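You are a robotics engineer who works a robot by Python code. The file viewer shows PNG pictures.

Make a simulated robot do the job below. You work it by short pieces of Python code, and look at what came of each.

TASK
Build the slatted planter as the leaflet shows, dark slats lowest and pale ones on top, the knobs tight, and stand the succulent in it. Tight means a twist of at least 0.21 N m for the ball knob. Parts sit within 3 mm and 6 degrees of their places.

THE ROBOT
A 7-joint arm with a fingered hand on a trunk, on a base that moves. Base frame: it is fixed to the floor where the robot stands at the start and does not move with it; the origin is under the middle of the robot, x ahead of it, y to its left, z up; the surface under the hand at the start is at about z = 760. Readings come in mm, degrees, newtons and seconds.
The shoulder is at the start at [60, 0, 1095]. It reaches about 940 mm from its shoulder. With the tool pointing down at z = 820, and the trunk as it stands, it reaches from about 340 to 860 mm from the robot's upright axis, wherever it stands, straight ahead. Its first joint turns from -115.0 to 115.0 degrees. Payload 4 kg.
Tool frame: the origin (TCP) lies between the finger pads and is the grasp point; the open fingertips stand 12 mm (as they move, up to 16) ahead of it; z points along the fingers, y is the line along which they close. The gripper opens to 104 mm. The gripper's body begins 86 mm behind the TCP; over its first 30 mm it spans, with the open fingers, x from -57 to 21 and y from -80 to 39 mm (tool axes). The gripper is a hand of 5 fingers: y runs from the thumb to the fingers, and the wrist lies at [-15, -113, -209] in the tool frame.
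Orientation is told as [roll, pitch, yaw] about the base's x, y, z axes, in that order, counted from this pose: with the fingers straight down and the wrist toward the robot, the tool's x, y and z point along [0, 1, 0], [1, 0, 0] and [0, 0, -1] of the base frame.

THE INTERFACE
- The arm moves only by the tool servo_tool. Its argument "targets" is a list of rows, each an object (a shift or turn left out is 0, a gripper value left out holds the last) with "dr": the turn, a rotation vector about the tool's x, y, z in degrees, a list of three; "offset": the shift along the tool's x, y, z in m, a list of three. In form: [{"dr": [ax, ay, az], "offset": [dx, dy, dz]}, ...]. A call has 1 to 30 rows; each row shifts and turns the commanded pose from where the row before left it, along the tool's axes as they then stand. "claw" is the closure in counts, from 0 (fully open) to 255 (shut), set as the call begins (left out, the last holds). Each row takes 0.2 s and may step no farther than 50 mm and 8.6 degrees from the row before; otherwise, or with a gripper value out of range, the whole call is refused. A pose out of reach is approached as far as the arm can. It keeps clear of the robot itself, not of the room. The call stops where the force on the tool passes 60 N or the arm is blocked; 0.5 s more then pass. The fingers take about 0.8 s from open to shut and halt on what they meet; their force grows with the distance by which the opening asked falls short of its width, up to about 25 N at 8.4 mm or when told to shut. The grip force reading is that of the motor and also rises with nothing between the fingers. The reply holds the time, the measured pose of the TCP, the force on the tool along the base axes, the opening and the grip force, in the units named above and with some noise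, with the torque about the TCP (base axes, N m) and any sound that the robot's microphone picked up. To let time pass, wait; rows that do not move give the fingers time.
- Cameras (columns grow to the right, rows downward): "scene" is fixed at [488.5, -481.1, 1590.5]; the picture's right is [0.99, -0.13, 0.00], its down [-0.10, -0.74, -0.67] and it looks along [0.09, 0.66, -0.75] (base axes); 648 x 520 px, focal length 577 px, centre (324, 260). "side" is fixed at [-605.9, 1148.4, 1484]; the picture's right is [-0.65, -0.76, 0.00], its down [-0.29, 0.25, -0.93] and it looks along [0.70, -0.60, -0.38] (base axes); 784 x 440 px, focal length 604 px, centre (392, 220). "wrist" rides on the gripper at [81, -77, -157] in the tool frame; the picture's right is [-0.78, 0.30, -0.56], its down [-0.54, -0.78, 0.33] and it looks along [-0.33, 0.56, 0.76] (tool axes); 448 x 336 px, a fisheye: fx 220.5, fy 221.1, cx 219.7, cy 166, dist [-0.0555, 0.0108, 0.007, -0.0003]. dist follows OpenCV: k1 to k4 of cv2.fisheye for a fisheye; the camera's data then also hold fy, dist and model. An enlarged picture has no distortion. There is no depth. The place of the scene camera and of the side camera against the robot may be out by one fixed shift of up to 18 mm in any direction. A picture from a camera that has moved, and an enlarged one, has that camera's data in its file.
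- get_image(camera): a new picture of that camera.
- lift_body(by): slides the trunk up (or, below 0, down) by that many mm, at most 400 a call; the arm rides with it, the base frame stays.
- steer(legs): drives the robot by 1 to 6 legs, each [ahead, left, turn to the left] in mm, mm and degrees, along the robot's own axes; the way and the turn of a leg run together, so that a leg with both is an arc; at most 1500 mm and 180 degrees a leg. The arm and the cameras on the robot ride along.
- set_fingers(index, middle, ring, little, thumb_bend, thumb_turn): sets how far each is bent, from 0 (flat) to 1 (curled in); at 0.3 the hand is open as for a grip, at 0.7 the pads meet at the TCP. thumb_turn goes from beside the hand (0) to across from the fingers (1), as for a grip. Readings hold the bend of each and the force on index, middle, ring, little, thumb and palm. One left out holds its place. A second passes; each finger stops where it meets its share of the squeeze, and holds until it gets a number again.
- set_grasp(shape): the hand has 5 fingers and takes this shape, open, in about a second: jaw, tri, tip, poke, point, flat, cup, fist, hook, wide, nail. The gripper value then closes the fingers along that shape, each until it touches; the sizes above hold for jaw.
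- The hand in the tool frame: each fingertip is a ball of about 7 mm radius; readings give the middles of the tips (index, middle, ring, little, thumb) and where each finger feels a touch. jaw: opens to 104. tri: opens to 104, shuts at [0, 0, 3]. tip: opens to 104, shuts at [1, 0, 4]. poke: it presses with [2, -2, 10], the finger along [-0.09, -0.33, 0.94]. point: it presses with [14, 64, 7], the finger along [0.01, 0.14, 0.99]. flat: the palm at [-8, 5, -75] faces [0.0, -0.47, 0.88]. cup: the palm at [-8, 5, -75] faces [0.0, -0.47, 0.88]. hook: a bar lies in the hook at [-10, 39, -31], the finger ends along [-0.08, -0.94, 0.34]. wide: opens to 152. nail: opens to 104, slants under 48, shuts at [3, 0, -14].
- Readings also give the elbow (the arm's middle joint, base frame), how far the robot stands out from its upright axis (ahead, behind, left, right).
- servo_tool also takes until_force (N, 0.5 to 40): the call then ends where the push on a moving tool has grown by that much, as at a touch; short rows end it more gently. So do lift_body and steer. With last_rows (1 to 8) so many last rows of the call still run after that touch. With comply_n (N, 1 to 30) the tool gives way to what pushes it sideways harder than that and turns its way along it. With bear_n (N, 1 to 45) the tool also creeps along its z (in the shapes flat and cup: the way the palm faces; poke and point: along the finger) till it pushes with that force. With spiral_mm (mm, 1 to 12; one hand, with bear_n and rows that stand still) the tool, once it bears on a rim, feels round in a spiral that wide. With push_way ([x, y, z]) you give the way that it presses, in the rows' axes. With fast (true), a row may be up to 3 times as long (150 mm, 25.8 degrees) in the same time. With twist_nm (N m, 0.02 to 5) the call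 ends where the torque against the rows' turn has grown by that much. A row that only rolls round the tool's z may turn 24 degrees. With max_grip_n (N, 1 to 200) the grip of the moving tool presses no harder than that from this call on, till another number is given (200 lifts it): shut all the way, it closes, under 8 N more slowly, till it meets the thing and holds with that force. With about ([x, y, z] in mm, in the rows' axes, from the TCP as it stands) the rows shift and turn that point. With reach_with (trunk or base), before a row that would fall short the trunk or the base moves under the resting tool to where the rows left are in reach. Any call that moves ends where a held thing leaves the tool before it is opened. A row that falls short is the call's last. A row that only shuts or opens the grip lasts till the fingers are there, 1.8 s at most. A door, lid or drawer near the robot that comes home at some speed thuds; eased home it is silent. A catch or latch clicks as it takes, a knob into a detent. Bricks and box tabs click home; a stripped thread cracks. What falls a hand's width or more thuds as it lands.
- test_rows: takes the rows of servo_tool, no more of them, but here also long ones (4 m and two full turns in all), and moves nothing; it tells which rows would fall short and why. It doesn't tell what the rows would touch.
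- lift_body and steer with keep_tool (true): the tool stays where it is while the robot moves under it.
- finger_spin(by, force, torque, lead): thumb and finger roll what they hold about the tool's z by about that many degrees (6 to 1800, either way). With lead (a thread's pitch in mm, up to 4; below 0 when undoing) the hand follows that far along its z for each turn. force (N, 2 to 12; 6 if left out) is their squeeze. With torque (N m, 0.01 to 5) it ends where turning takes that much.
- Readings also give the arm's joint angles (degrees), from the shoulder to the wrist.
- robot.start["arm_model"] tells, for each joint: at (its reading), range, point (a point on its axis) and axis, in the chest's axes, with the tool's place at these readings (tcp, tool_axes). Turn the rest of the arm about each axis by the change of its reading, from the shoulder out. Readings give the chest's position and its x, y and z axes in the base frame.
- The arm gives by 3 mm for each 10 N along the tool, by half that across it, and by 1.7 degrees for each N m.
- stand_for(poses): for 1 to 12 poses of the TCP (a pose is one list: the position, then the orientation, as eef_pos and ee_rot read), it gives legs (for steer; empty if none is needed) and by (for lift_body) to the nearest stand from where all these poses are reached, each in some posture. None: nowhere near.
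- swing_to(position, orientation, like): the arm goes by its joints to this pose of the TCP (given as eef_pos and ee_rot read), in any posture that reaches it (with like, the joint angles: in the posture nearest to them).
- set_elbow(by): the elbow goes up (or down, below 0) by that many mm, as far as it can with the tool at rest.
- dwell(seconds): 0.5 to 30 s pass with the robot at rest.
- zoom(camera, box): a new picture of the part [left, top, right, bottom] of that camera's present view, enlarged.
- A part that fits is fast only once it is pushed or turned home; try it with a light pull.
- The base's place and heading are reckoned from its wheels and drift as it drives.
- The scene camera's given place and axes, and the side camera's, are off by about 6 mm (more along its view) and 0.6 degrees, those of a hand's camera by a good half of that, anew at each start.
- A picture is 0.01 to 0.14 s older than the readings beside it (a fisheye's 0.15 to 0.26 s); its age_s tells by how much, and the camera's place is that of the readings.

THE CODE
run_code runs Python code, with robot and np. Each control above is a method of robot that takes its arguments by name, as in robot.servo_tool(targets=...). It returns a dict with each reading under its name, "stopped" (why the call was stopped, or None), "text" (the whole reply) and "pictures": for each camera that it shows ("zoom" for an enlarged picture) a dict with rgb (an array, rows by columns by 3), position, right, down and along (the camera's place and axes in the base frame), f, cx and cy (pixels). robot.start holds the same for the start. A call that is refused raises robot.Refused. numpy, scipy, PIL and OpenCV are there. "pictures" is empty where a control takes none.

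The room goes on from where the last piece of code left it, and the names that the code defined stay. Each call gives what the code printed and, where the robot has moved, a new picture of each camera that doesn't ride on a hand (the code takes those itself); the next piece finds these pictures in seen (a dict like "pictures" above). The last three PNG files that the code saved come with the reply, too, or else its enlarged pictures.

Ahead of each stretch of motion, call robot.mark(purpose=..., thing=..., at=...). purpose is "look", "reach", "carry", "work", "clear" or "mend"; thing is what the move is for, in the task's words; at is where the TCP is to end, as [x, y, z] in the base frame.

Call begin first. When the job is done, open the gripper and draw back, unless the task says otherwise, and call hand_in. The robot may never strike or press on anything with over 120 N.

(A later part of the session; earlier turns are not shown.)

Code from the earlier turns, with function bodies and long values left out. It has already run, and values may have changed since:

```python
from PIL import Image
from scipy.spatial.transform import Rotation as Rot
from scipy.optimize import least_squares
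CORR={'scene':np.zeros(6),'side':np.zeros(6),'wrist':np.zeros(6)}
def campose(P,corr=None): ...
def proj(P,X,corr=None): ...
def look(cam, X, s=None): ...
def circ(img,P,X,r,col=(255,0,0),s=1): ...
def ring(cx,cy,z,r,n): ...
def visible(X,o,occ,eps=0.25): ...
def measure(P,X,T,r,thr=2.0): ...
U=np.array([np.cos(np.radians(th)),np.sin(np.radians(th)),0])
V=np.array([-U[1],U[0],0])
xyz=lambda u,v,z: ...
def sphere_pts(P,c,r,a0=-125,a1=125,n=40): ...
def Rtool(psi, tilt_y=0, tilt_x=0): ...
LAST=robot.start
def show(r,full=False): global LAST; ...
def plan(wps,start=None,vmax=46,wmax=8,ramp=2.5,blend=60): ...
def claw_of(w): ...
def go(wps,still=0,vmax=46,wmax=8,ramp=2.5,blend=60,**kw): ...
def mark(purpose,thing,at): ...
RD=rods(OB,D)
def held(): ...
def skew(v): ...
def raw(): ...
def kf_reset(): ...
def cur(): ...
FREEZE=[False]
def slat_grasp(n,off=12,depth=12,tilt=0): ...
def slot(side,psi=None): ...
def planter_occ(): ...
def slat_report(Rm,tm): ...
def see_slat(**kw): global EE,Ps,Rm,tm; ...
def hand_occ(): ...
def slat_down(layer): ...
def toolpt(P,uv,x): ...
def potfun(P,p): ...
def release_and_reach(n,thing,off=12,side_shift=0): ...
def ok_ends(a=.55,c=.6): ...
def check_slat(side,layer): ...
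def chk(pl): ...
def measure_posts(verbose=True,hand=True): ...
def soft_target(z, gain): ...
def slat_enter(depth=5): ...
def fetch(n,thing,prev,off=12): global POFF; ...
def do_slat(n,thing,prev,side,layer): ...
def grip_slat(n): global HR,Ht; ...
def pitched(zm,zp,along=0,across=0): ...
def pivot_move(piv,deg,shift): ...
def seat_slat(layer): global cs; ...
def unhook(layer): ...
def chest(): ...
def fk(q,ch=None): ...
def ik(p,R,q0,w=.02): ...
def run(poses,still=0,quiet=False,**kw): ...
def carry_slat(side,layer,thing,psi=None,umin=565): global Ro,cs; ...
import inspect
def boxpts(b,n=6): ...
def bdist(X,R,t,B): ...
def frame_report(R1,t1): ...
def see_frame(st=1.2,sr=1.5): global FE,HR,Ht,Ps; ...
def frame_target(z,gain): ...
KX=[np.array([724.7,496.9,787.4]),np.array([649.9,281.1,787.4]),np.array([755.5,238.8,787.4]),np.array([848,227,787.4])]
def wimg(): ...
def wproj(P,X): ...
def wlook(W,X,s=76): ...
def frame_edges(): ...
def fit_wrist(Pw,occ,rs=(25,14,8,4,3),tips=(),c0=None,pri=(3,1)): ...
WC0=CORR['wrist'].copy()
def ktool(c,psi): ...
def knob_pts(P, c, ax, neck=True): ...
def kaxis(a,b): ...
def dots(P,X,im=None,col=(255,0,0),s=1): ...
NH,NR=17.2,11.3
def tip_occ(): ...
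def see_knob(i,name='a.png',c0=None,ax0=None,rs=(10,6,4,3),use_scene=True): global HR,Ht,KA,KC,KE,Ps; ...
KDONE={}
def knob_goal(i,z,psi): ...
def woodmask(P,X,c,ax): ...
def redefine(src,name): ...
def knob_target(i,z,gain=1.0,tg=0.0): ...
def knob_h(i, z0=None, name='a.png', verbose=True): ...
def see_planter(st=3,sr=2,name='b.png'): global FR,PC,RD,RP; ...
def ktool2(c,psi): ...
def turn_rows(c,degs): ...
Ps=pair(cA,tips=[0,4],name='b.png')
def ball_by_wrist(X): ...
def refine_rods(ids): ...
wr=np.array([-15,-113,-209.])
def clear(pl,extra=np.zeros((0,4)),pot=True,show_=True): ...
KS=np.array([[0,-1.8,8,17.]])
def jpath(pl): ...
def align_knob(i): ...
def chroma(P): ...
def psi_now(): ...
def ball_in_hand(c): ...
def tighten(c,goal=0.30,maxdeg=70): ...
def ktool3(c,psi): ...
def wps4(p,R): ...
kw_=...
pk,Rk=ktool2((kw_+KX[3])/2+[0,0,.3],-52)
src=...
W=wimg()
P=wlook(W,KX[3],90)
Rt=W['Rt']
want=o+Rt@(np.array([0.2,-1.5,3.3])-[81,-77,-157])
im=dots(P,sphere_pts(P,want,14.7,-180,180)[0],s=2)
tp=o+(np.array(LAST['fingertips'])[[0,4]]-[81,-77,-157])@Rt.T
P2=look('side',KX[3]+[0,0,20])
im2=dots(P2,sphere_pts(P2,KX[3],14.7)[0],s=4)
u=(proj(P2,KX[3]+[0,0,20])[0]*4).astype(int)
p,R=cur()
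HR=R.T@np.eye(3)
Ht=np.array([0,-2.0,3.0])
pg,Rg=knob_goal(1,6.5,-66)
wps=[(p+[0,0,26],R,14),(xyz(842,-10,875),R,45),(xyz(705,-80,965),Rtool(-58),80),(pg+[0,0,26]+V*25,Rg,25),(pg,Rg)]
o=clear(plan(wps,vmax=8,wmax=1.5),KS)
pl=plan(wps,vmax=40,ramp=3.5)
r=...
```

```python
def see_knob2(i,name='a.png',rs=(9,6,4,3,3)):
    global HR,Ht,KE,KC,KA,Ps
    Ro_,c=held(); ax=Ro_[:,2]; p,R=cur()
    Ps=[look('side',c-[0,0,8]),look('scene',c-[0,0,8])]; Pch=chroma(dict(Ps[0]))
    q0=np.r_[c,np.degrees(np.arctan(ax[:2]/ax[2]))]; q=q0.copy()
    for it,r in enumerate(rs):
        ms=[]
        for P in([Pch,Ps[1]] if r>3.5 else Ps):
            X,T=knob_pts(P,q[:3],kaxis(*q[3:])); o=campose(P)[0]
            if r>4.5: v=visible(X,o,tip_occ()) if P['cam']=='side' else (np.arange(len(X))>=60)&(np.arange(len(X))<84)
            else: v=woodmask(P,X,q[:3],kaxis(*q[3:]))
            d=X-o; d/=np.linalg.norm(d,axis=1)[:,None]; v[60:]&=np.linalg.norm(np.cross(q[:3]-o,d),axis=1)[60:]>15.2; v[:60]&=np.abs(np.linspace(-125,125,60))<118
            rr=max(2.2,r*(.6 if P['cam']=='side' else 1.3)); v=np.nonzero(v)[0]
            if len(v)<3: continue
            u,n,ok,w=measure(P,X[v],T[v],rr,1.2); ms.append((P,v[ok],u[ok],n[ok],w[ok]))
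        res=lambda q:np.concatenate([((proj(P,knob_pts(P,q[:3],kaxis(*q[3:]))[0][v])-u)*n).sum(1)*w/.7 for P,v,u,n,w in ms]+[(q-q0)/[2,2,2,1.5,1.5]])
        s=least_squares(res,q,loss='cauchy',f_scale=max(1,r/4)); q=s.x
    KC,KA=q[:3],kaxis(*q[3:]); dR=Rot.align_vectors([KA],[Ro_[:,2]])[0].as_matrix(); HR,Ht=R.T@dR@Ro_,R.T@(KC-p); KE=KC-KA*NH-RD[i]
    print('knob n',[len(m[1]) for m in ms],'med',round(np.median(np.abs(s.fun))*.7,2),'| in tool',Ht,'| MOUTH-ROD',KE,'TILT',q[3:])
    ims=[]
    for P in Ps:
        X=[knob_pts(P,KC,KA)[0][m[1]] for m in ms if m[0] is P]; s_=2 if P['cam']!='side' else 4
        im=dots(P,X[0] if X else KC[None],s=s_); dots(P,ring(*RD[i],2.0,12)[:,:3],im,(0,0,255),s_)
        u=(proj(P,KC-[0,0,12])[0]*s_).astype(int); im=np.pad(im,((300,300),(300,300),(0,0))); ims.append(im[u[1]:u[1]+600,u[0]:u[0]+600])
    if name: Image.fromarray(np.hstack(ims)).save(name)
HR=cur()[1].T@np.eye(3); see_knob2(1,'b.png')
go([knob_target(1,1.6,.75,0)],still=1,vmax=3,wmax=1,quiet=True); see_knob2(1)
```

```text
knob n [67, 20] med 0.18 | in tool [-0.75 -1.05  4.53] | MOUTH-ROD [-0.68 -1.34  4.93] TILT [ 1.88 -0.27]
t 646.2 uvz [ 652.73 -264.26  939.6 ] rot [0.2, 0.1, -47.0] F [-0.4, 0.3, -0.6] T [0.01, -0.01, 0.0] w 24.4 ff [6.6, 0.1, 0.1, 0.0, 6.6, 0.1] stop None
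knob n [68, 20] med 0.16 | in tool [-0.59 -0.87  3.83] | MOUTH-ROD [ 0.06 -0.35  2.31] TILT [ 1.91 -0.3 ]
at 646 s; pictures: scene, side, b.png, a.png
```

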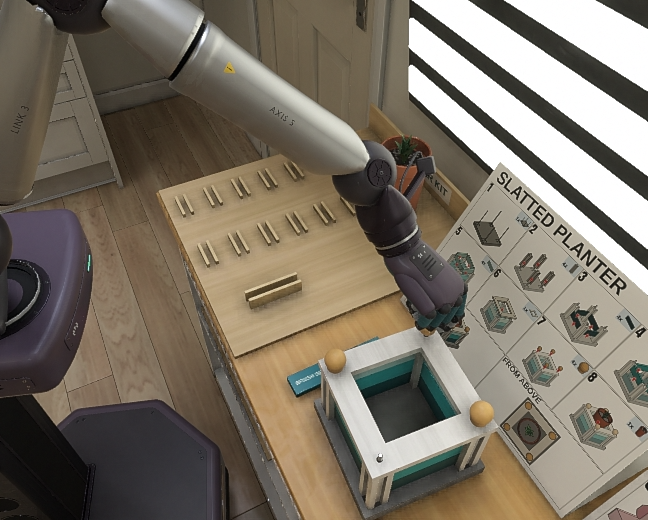

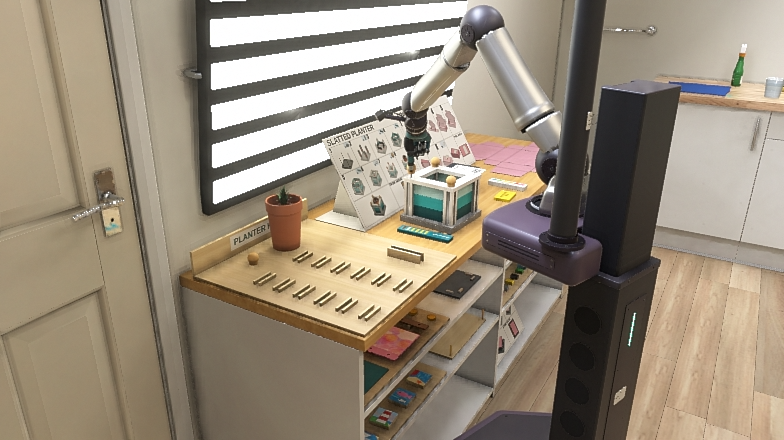

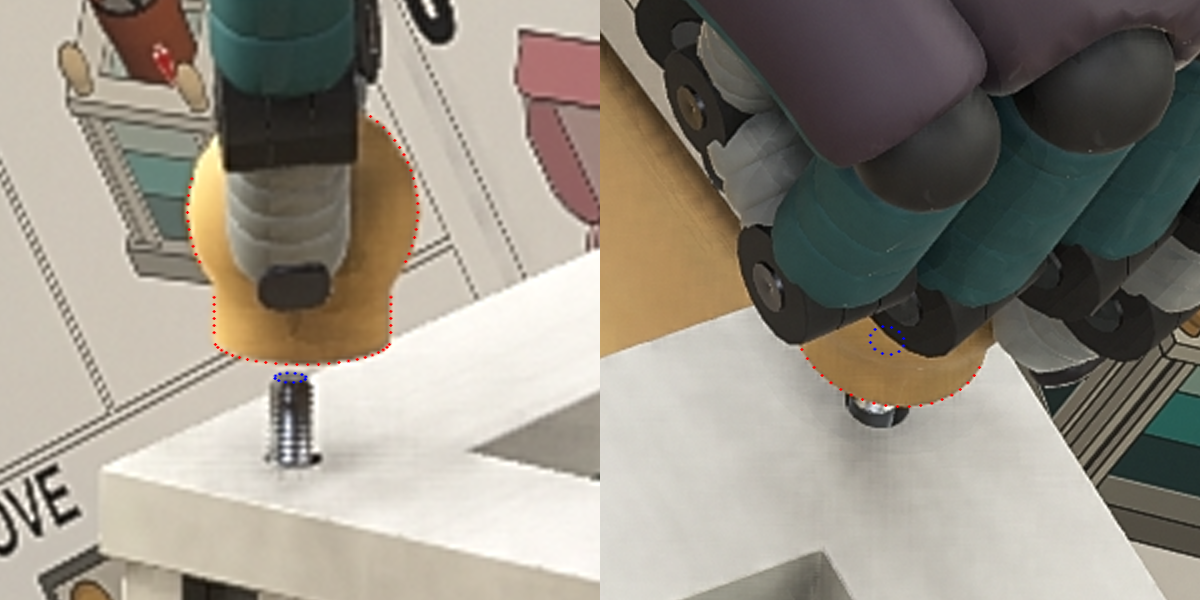

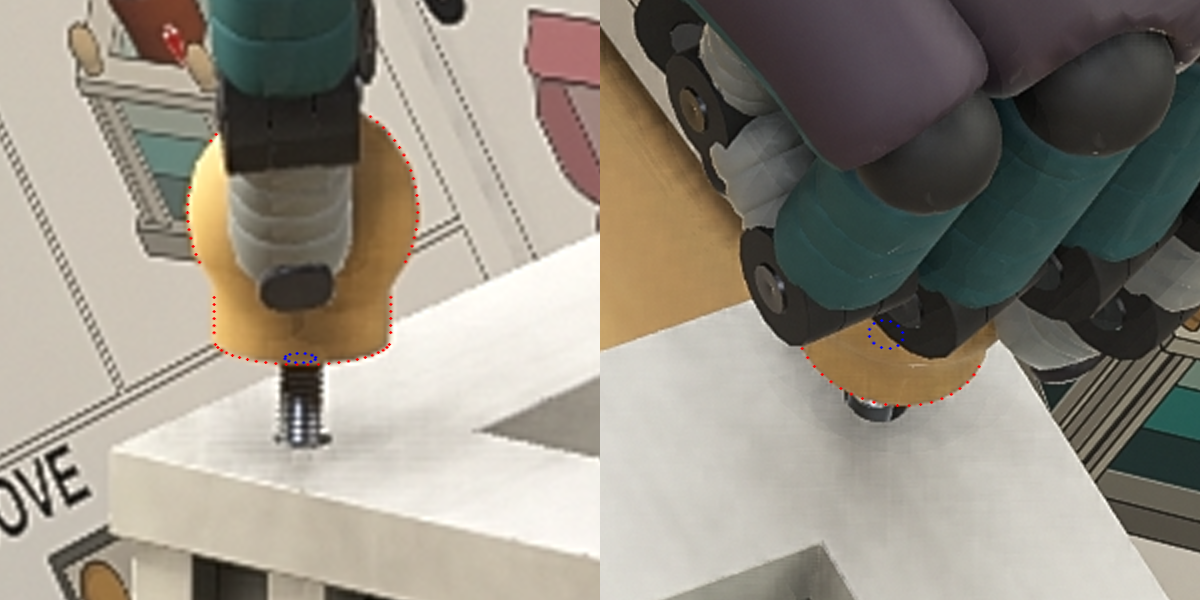

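```python
r=run([knob_target(1,z,.5,.5*min(1,(2.3-z)/6)) for z in(0.8,-.6,-2,-3.5,-5,-6.5,-7.9)],until_force=2.5)
g,c,_=knob_h(1,ch=False); p,R=raw(); print('ball in tool (raw)',R.T@(c-p))
```

```text
t 648.3 uvz [ 651.71 -264.45  930.2 ] rot [0.6, -0.6, -47.0] F [0.2, 0.3, 1.8] T [0.02, 0.03, -0.02] w 24.7 ff [6.6, 0.1, 0.1, 0.0, 7.0, 0.0] stop None
   n 7 err [0. 0. 0.] [0. 0. 0.] raw [-1.98 -0.95  1.55] J [-14.0, 39.7, -19.3, 93.2, -34.8, 26.3, 77.4] chest z 1095.8
knob B xy [ 0.02 -0.14] GAP 4.0 tilt [0.51 0.38] n [71, 20] med 0.17
ball in tool (raw) [ 1.34 -0.48  4.57]
at 648 s; pictures: scene, side, a.png
```

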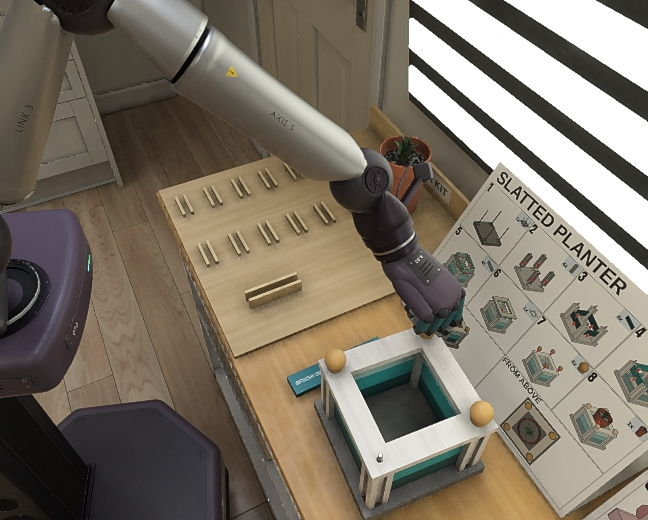

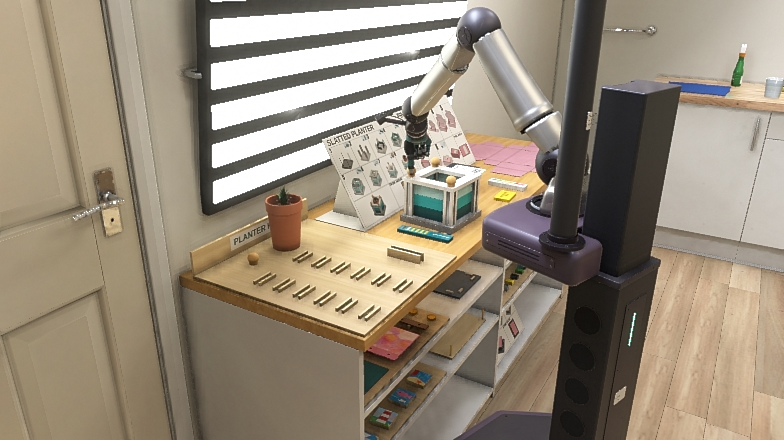

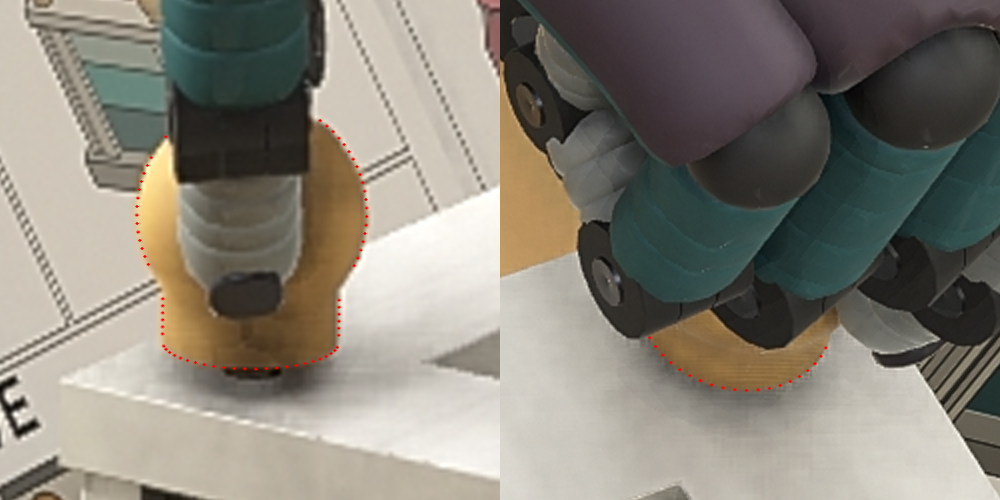

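```python
def spin(i,by):
    r=robot.finger_spin(by=by,force=6,lead=1.0,torque=0.08); show(r); print([l for l in r['text'].split('\n') if 'roll' in l or 'stroke' in l or 'stop' in l]); kf_reset()
    g,c,_=knob_h(i,ch=False); p,R=raw(); print('ball in tool (raw)',R.T@(c-p)); return g,c
mark('work','ball knob',raw()[0]-[0,0,4])
g,c=spin(1,1120)
```

```text
t 701.8 uvz [ 652.72 -265.53  925.7 ] rot [0.6, -0.6, -47.0] F [-0.2, -0.2, 0.2] T [0.01, -0.01, 0.02] w 29.2 ff [0.0, 0.1, 0.0, 0.0, 0.0, 0.0] stop None
['fingers rolled: 1122.0', 'strokes: 27']
knob B xy [ 0.04 -0.22] GAP 0.72 tilt [0.2  0.08] n [62, 9] med 0.09
ball in tool (raw) [ 0.85 -1.8   3.33]
at 702 s; pictures: scene, side, a.png
```

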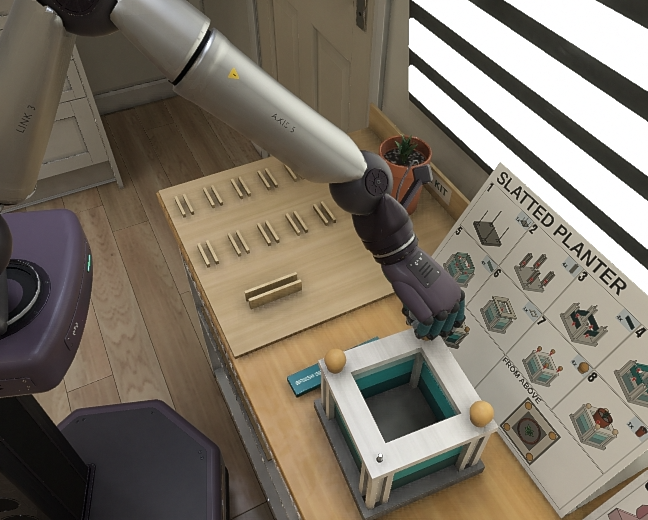

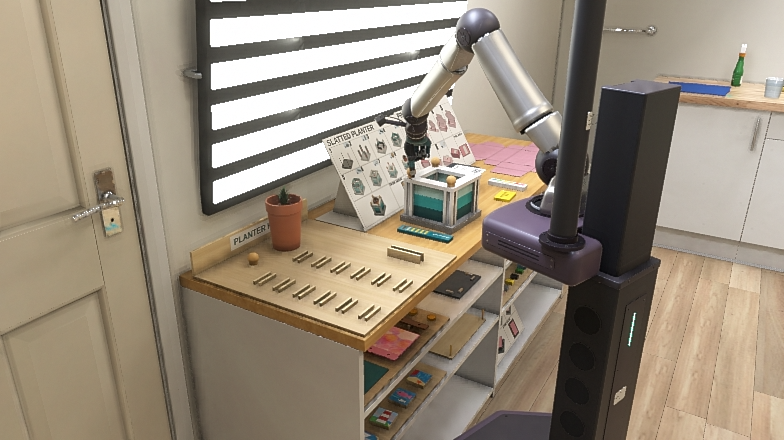

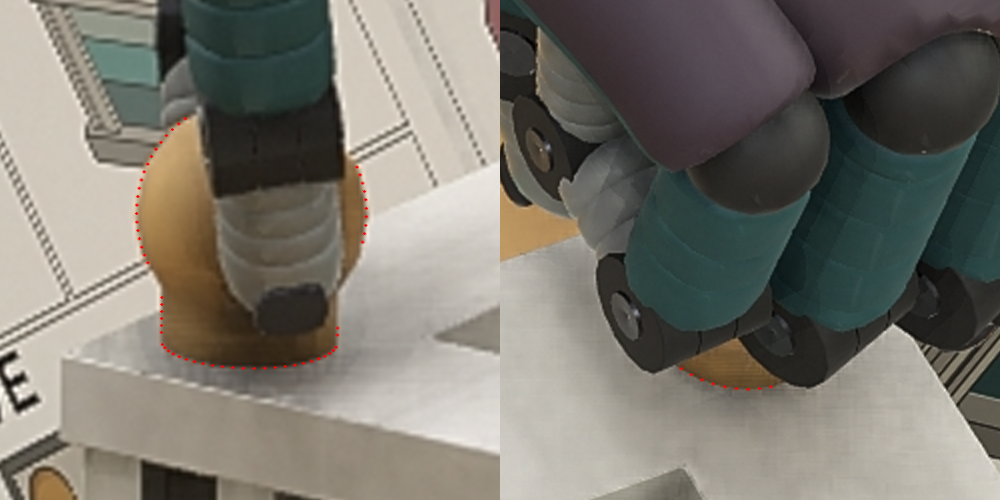

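```python
g,c=spin(1,285)
```

```text
t 720.4 uvz [ 653.07 -265.12  925.2 ] rot [0.6, -0.6, -47.0] F [0.1, 0.1, -0.1] T [0.0, 0.02, -0.02] w 28.9 ff [0.0, 0.1, 0.1, 0.0, 0.0, 0.0] stop None
['fingers rolled: 288.0', 'strokes: 8']
knob B xy [ 0.01 -0.17] GAP 0.05 tilt [0.08 0.29] n [65, 5] med 0.13
ball in tool (raw) [ 0.37 -1.62  3.5 ]
at 720 s; pictures: scene, side, a.png
```

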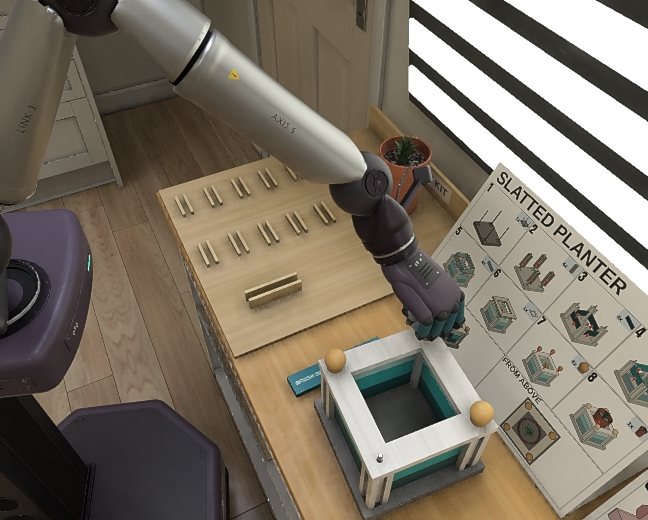

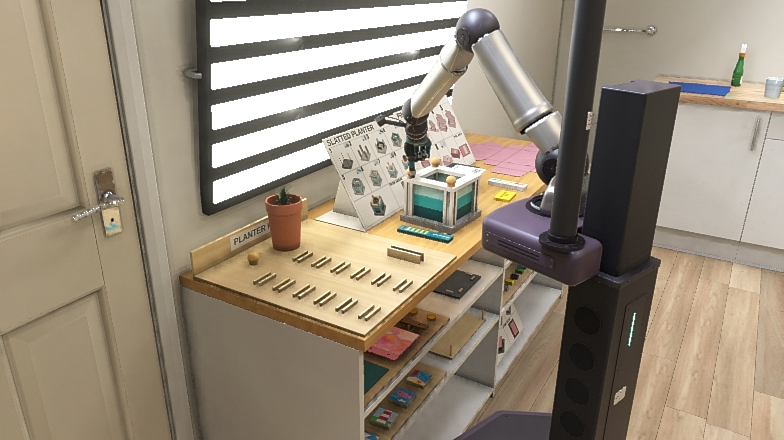

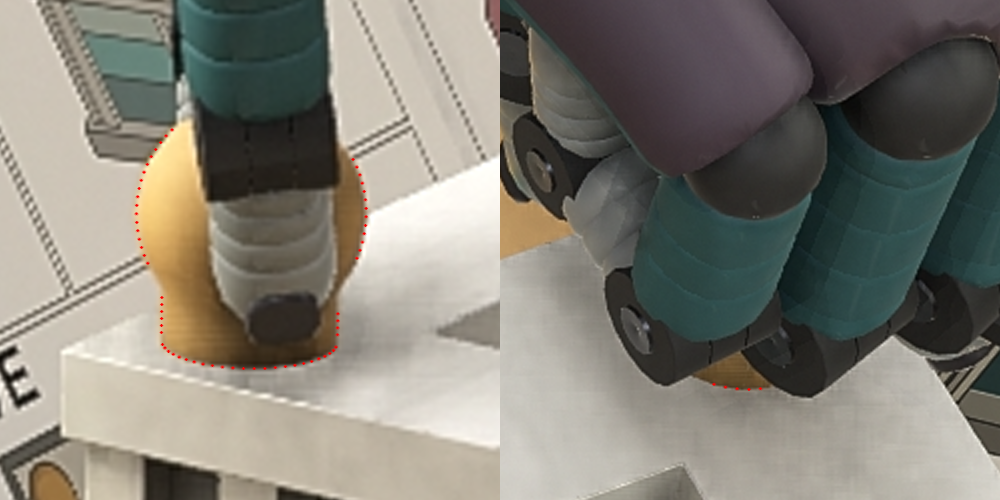

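```python
cB=c.copy(); FREEZE[0]=True
pl=turn_rows(cB,np.arange(8,100,8)); clear(pl); jpath(pl); print(chk(pl))
show(robot.set_grasp(shape='tri'))
r=run([],still=6,claw=255,max_grip_n=20); print(r['touch'][:2],r['touch'][4])
if np.hypot(*r['wrist_force'][:2])<6:
    r=tighten(cB,0.31,80); print(r['touch'][:2],r['touch'][4])
g,c,_=knob_h(1,0,ch=False); print('ball in tool (raw)',raw()[1].T@(c-raw()[0]))
```

```text
{'planter': (9.0, 0, 0), 'rodB': (17.8, 6, 5)}
J min [-20.  42. -26.  42. -33.  32.  84.] max [-10.  68. -22.  90.  -1. 101. 137.] max step 6.5
True
t 721.3 uvz [ 653.35 -265.22  924.7 ] rot [0.6, -0.6, -47.0] F [0.4, -0.3, 0.2] T [0.01, 0.01, 0.02] w 92.2 ff [0.0, 0.0, 0.1, 0.0, 0.0, 0.1] stop None
t 725.7 uvz [ 653.16 -266.1   924.7 ] rot [0.7, -0.7, -47.1] F [2.6, -4.1, 1.4] T [0.01, -0.01, -0.01] w 20.1 ff [9.0, 11.1, 0.0, 0.0, 14.5, 0.0] stop None
[[6.7, 10.6, 4.5], [-6.1, 10.5, 2.9]] [0.7, -14.6, 3.5]
t 727.1 uvz [ 652.78 -265.66  924.7 ] rot [0.6, -0.8, -66.9] F [2.9, -4.6, 1.4] T [-0.08, -0.02, 0.07] w 20.1 ff [10.3, 11.3, 0.0, 0.1, 15.6, 0.0] stop None
t 728.7 uvz [ 652.65 -266.67  924.9 ] rot [0.9, -0.8, -87.0] F [1.3, -4.0, 1.9] T [-0.04, -0.03, 0.15] w 20.1 ff [9.7, 11.1, 0.1, 0.0, 16.0, 0.1] stop None
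t 729.8 uvz [ 651.86 -265.87  924.8 ] rot [0.8, -0.7, -96.7] F [1.2, -3.5, 1.7] T [-0.07, -0.04, 0.22] w 19.1 ff [9.9, 10.7, 0.0, 0.0, 16.8, 0.0] stop None
t 731.0 uvz [ 651.77 -265.52  925.  ] rot [0.8, -1.0, -106.6] F [-1.2, -3.9, 2.0] T [0.0, -0.01, 0.27] w 19.2 ff [10.6, 11.5, 0.1, 0.0, 17.6, 0.0] stop None
t 732.4 uvz [ 651.02 -264.    926.2 ] rot [0.6, -1.0, -115.3] F [-1.9, -2.0, 0.3] T [-0.01, 0.01, 0.29] w 19.2 ff [10.5, 9.7, 0.1, 0.0, 18.0, 0.0] stop stopped in row 4: the torque grew by the amount asked; the commanded pose is now the measured one
turned 68.2 twist 0.29
[[7.0, 10.7, 4.8], [-8.7, 10.0, 4.2]] [1.3, -15.8, 3.3]
knob B xy [ 0.06 -0.19] GAP -0.21 tilt [ 0.52 -0.28] n [72, 7] med 0.18
ball in tool (raw) [ 0.93 -1.67  4.76]
at 732 s; pictures: scene, side, a.png
```

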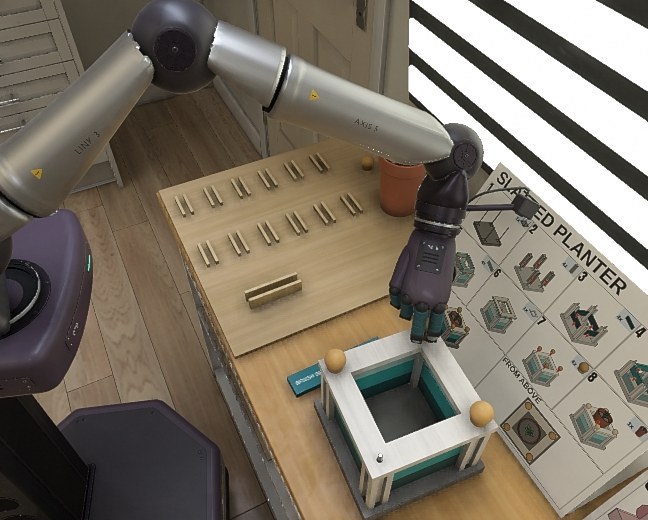

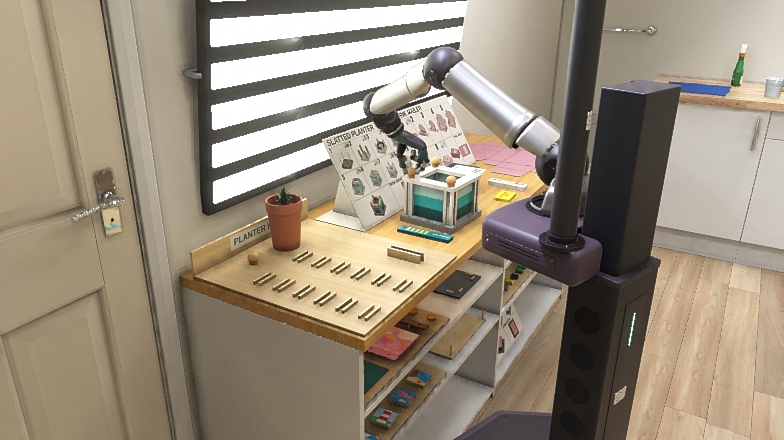

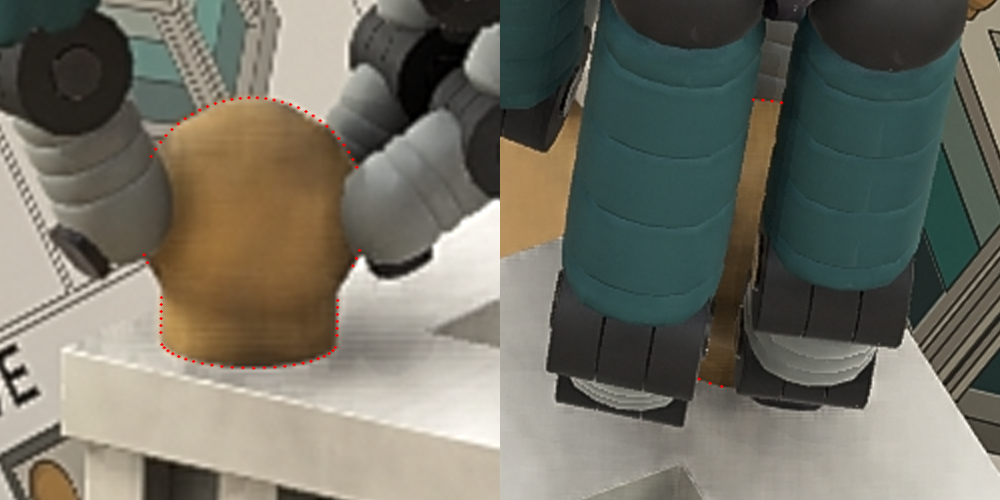

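```python
KDONE[1]=c.copy(); KON=[0,1,2]
for psi in(-30,-20,-10,0):
    pk,Rk=ktool2(KX[0],psi); print(psi,'wrist reach',round(np.linalg.norm(pk+Rk@wr-[133,35,1095])),ik(pk,Rk,np.array([-5,60,-5,60,-40,30,80.]))[0].round(0),end=' '); clear([(pk,Rk)])
pk,Rk=ktool2(KX[0],-15)
def wps1(p,R): return [(p+[0,0,45],R,25),(xyz(700,60,955),Rtool(-35),120),(xyz(812,238,880),Rk,60),(pk+[0,0,24],Rk)]
o=clear(plan(wps1(*cur()),vmax=8,wmax=1.5)); pl=plan(wps1(*cur())); jpath(pl); print(len(pl),chk(pl))
```

```text
-30 wrist reach 677 [-44.  85.   1.  27. -40.  53.  76.] {'board': (29.0, 0, 2), 'pot': (19.4, 0, 12), 'plant': (44.4, 0, 12)}
-20 wrist reach 664 [-42.  81.   4.  35. -43.  44.  69.] {'board': (26.7, 0, 2), 'pot': (19.9, 0, 12), 'plant': (44.9, 0, 12)}
-10 wrist reach 654 [-40.  79.   7.  40. -44.  36.  61.] {'board': (25.7, 0, 2), 'pot': (22.9, 0, 12)}
0 wrist reach 648 [-36.  77.  12.  43. -46.  31.  50.] {'board': (25.9, 0, 2), 'pot': (24.8, 0, 19)}
{'board': (28.9, 109, 2), 'planter': (11.9, 0, 0), 'rodB': (4.7, 0, 5), 'pot': (13.8, 86, 0), 'plant': (32.8, 87, 1)}
J min [-44.  38. -28.  39. -40.  34.  63.] max [-17.  77.   2.  91. -12.  84. 118.] max step 9.7
23 True
at 732 s; pictures: scene, side
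```

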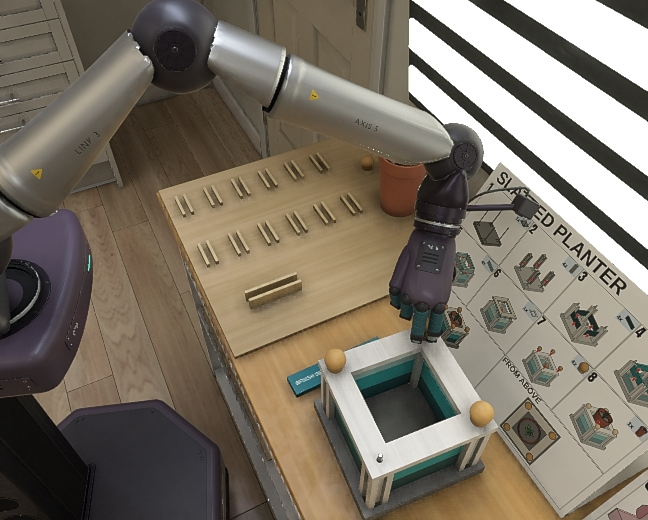

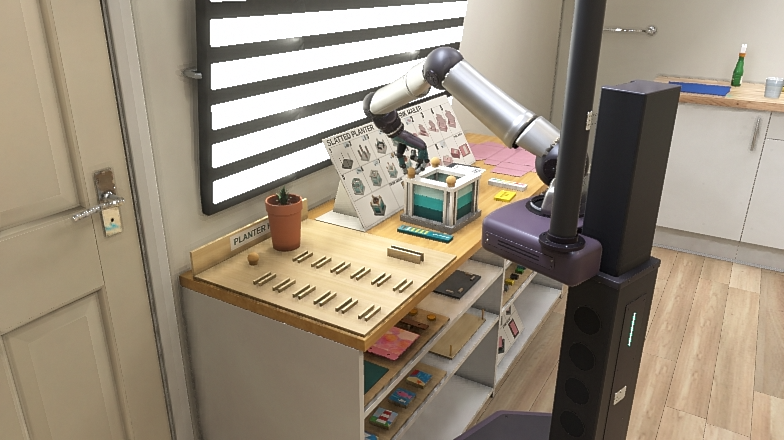

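```python
pk,Rk=ktool2(KX[0],-8)
def wps1(p,R): return [(p+[0,0,45],R,25),(xyz(690,90,955),Rtool(-28),120),(xyz(805,243,885),Rk,60),(pk+[0,0,24],Rk)]
o=clear(plan(wps1(*cur()),vmax=8,wmax=1.5))
if o['pot'][0]>20:
    mark('clear','ball knob',cur()[0]); show(robot.set_grasp(shape='tip')); FREEZE[0]=False; kf_reset()
    mark('reach','ball knob',pk); pl=plan(wps1(*cur()))
    if chk(pl):
        run(pl,still=1,claw=claw_of(46)); kw_,e=ball_by_wrist(KX[0]); clear([raw()])
        RDp=RD.copy(); see_planter(2,1.5,'a.png'); refine_rods([3])
        for i in(0,1,2): KDONE[i]=knob_h(i,0,name=None,ch=False)[1]
```

```text
{'board': (28.5, 113, 2), 'planter': (11.9, 0, 0), 'rodB': (4.7, 0, 5), 'pot': (23.7, 111, 12)}
t 733.3 uvz [ 653.17 -264.2   924.8 ] rot [0.7, -1.0, -115.8] F [-1.0, 0.2, -0.3] T [0.01, -0.03, 0.01] w 92.5 ff [0.0, 0.0, 0.0, 0.0, 0.1, 0.0] stop None
t 739.4 uvz [844.98 235.1  814.6 ] rot [0.0, -0.1, 11.2] F [-0.1, -0.2, -0.1] T [0.01, -0.01, -0.01] w 44.9 ff [0.0, 0.0, 0.1, 0.0, 0.1, 0.0] stop None
   n 23 err [-2.18 -1.15  0.03] [ 0.01 -0.06  0.24] raw [-2.47 -1.68  0.05] J [-40.4, 73.4, 2.9, 45.6, -38.5, 33.1, 56.6] chest z 1095.2
ball by wrist - by fixed cams [ 0.42 -0.75] 40 0.33 raw-kf [-0.3  -0.54  0.02] ball in tool [ 0.37  1.47 27.05]
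{'board': (31.3, 0, 2), 'pot': (22.6, 0, 12)}
fit frame n [90, 90, 84, 113, 257, 258] inl 866 med 0.29 dt [ 0.01  0.04 -0.05] dR [-0.   -0.04 -0.01] sd [0.02 0.02 0.03 0.02 0.02 0.02]
frame moved [ 0.46  0.85 -0.11] [ 0.    0.01 -0.5 ] cost 0.15178603646109431
rod D [-0.08  0.26] 48 0.21
knob A xy [0.4 0.6] GAP -0.04 tilt [ 0.05 -0.11] n [92, 76] med 0.24
knob B xy [ 0.2  -0.13] GAP -0.07 tilt [ 0.13 -0.2 ] n [92, 80] med 0.21
knob C xy [-0.18 -0.08] GAP -0.08 tilt [ 0.17 -0.04] n [92, 78] med 0.28
at 739 s; pictures: scene, side, b.png, a.png
```

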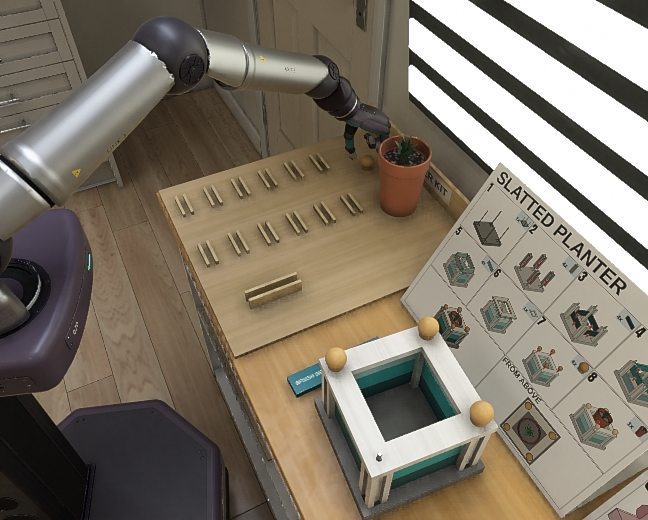

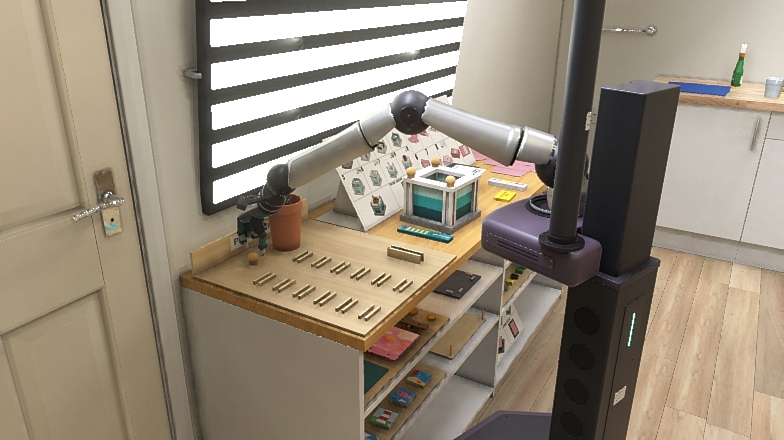

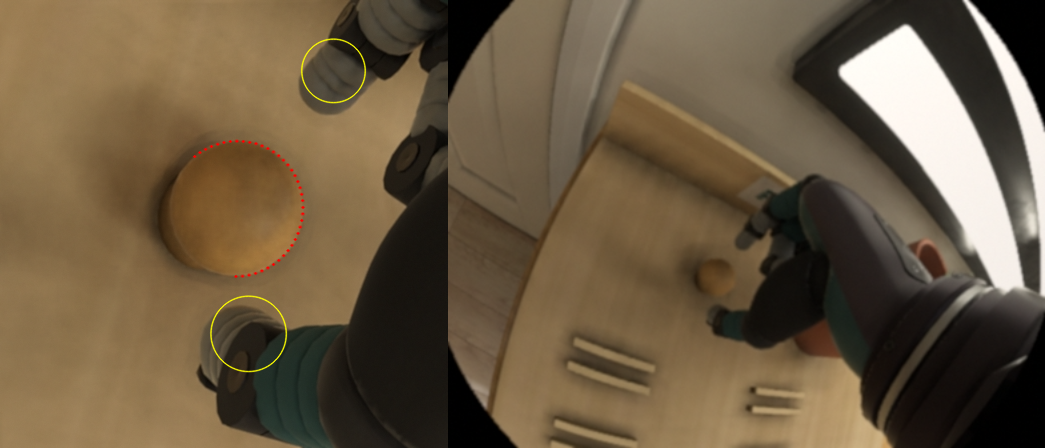

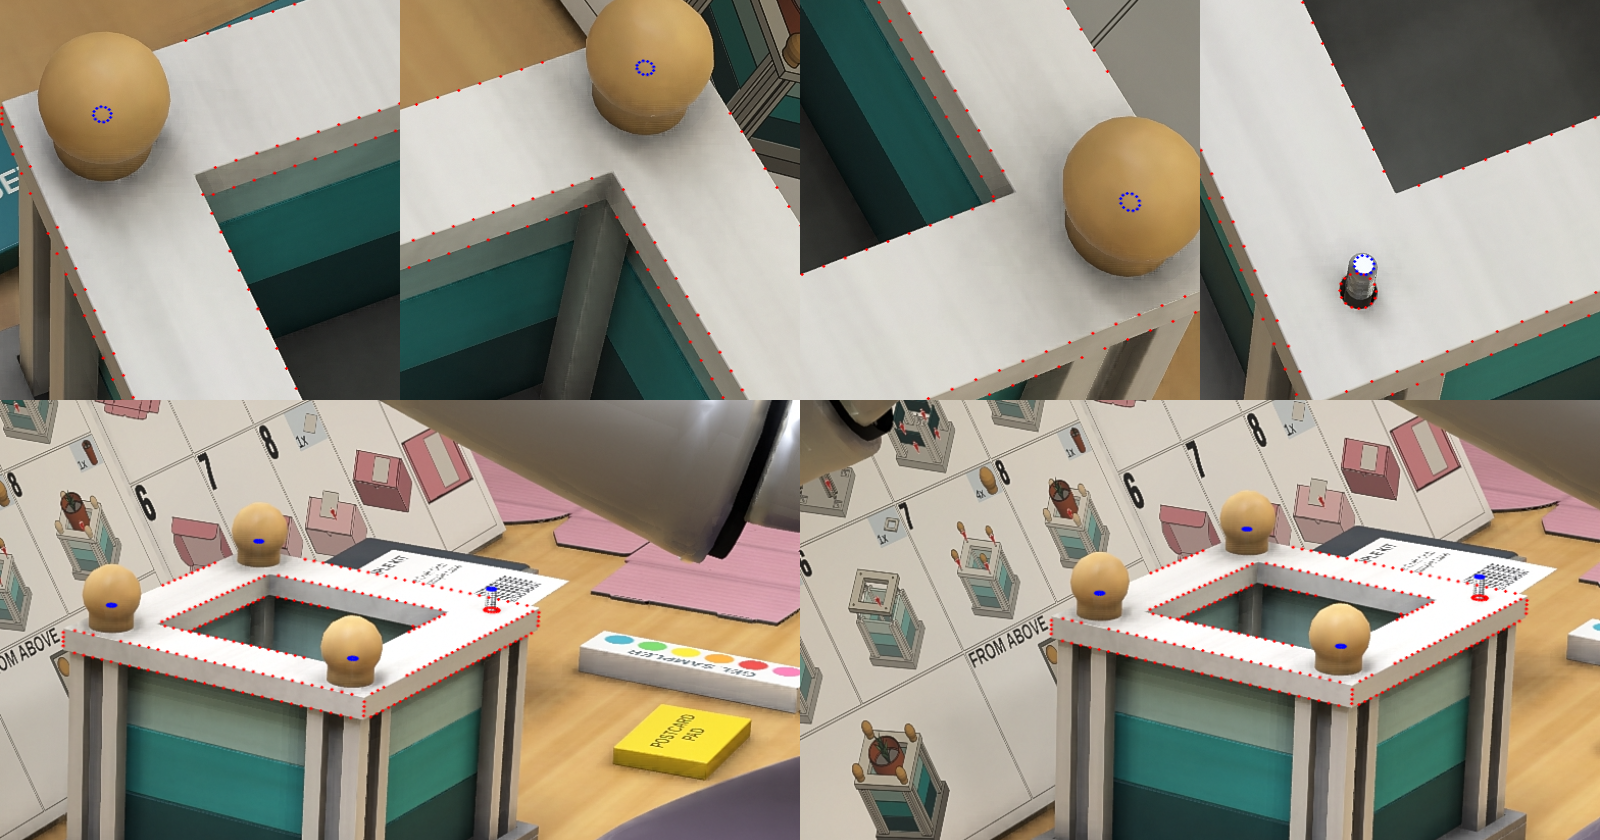

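```python
pk,Rk=ktool2((kw_+KX[0])/2-U*0.6,-8)
go([(pk,Rk)],vmax=10,still=1); b=ball_in_hand(KX[0]); e=(b+raw()[1].T@(KX[0]-raw()[0]))/2-[0.3,-1.3,3.4]; print('off',e)
p,R=cur(); r=run([(p+R@(e*.7),R)] if np.abs(e).max()>1.2 else [],still=3,claw=255,max_grip_n=8); print(r['fingertips'][0],r['fingertips'][4],r['touch']); b=ball_in_hand(KX[0])
p,R=cur(); HR=R.T@np.eye(3); Ht=np.array([0,-1.6,3.3])
pg,Rg=knob_goal(3,7,-82); mark('carry','ball knob',knob_goal(3,-7,-82)[0])
wps=[(p+[0,0,40],R,20),(xyz(790,240,885),R,60),(xyz(655,40,965),Rtool(-35),120),(xyz(575,-300,985),Rtool(-76),80),(pg+[0,0,22],Rg,20),(pg,Rg)]
o=clear(plan(wps,vmax=8,wmax=1.5),KS); pl=plan(wps); jpath(pl); print(len(pl),chk(pl))
```

```text
t 741.1 uvz [848.49 235.17 792.9 ] rot [-0.1, 0.0, 10.7] F [0.3, 0.1, 0.1] T [-0.02, 0.0, 0.02] w 44.9 ff [0.0, 0.1, 0.0, 0.0, 0.0, 0.0] stop None
   n 5 err [0.57 0.03 1.  ] [-0.02 -0.01 -0.06] raw [1.18 0.08 2.35] J [-40.6, 76.8, 2.3, 42.7, -38.3, 32.9, 57.2] chest z 1095.2
ball in hand by wrist [ 0.24 -0.84  4.69] 0.34 raw [ 0.63 -2.22  5.35]
off [ 0.14 -0.23  1.62]
t 742.5 uvz [848.36 235.43 792.5 ] rot [-0.1, 0.0, 10.7] F [0.2, 0.1, 0.6] T [-0.01, -0.01, 0.0] w 24.2 ff [4.5, 0.0, 0.0, 0.1, 4.5, 0.0] stop None
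   n 1 err [0.2  0.05 0.63] [-0.01 -0.   -0.03] raw [0.59 0.19 2.08] J [-40.6, 76.8, 2.3, 42.7, -38.3, 32.9, 57.3] chest z 1095.2
[1.0, 16.6, 4.1] [0.7, -20.5, 2.8] [[0.8, 12.2, 5.5], None, None, None, [-0.8, -15.9, 3.6]]
ball in hand by wrist [-1.09  0.19  4.19] 0.27 raw [ 0.4  -2.06  4.95]
{'board': (25.6, 1, 2), 'planter': (13.5, 107, 31), 'rodD': (2.5, 107, 31), 'pot': (22.7, 6, 12)}
J min [-46.  25. -28.  42. -41.  21.  56.] max [ -2.  76.   3. 108. -29.  35.  83.] max step 11.5
21 True
at 742 s; pictures: scene, side, 1229_zoom.png, 1232_zoom.png
```

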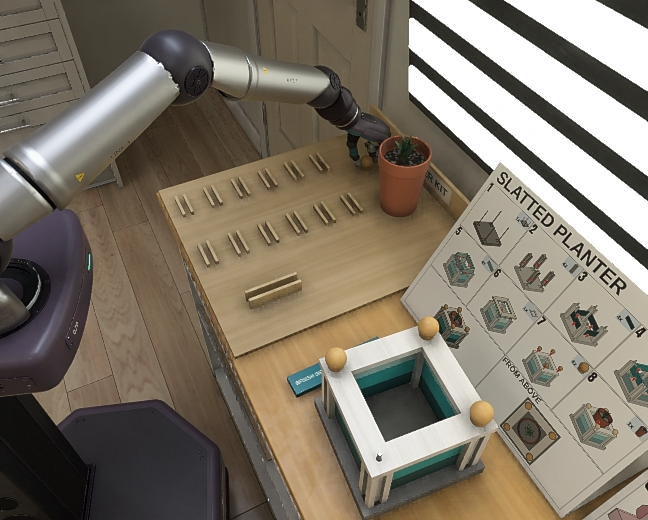

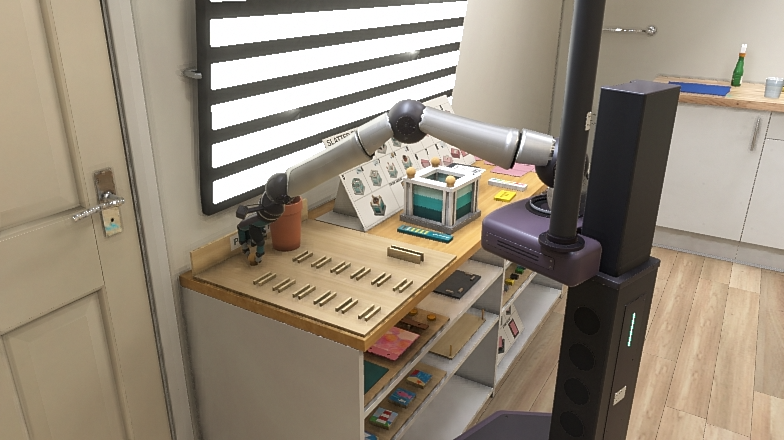

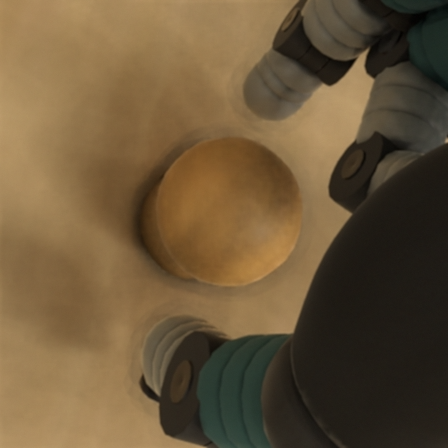

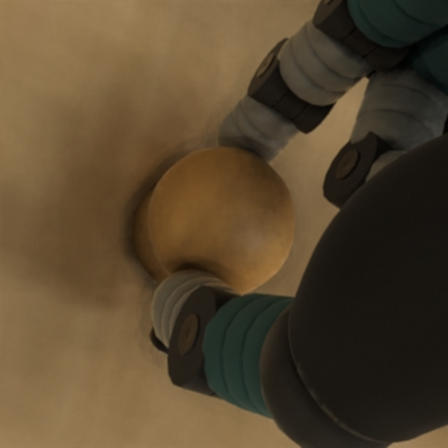

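```python
r=run(pl,still=2); print(r['fingertips'][0],r['fingertips'][4],r['touch']); FREEZE[0]=True; see_knob(3,rs=(16,10,6,4,3))
```

```text
t 747.9 uvz [ 502.03 -391.5   946.3 ] rot [0.1, 0.2, -63.3] F [0.0, 0.5, -0.4] T [0.0, 0.02, -0.03] w 24.2 ff [7.0, 0.0, 0.0, 0.0, 6.9, 0.1] stop None
   n 21 err [-0.85  0.08  2.21] [ 0.07 -0.01 -0.08] raw [-1.1   0.04  3.29] J [-1.4, 33.2, -27.3, 103.0, -28.6, 21.9, 69.2] chest z 1094.3
[0.7, 17.2, 3.9] [-0.8, -19.5, 3.4] [[0.4, 11.5, 3.8], None, None, None, [-0.2, -14.5, 4.4]]
wrist fit [  4.33  -6.37 -10.98  -0.    -0.09  -0.13] n [538] med 0.32 sd [0.67 0.68 0.14 0.17 0.16 0.06]
wrist fit [  1.63  -4.98 -11.38   0.34   0.53  -0.03] n [536, 83] med 0.37 sd [0.43 0.66 0.13 0.16 0.1  0.04]
knob n [61, 68, 2] med 0.3 sd [0.05 0.1  0.1  0.33 0.39] | in tool [ 0.64 -3.18  2.76] | MOUTH-ROD [-0.95  1.22  9.76] TILT [-0.13  1.9 ]
at 748 s; pictures: scene, side, a.png
```

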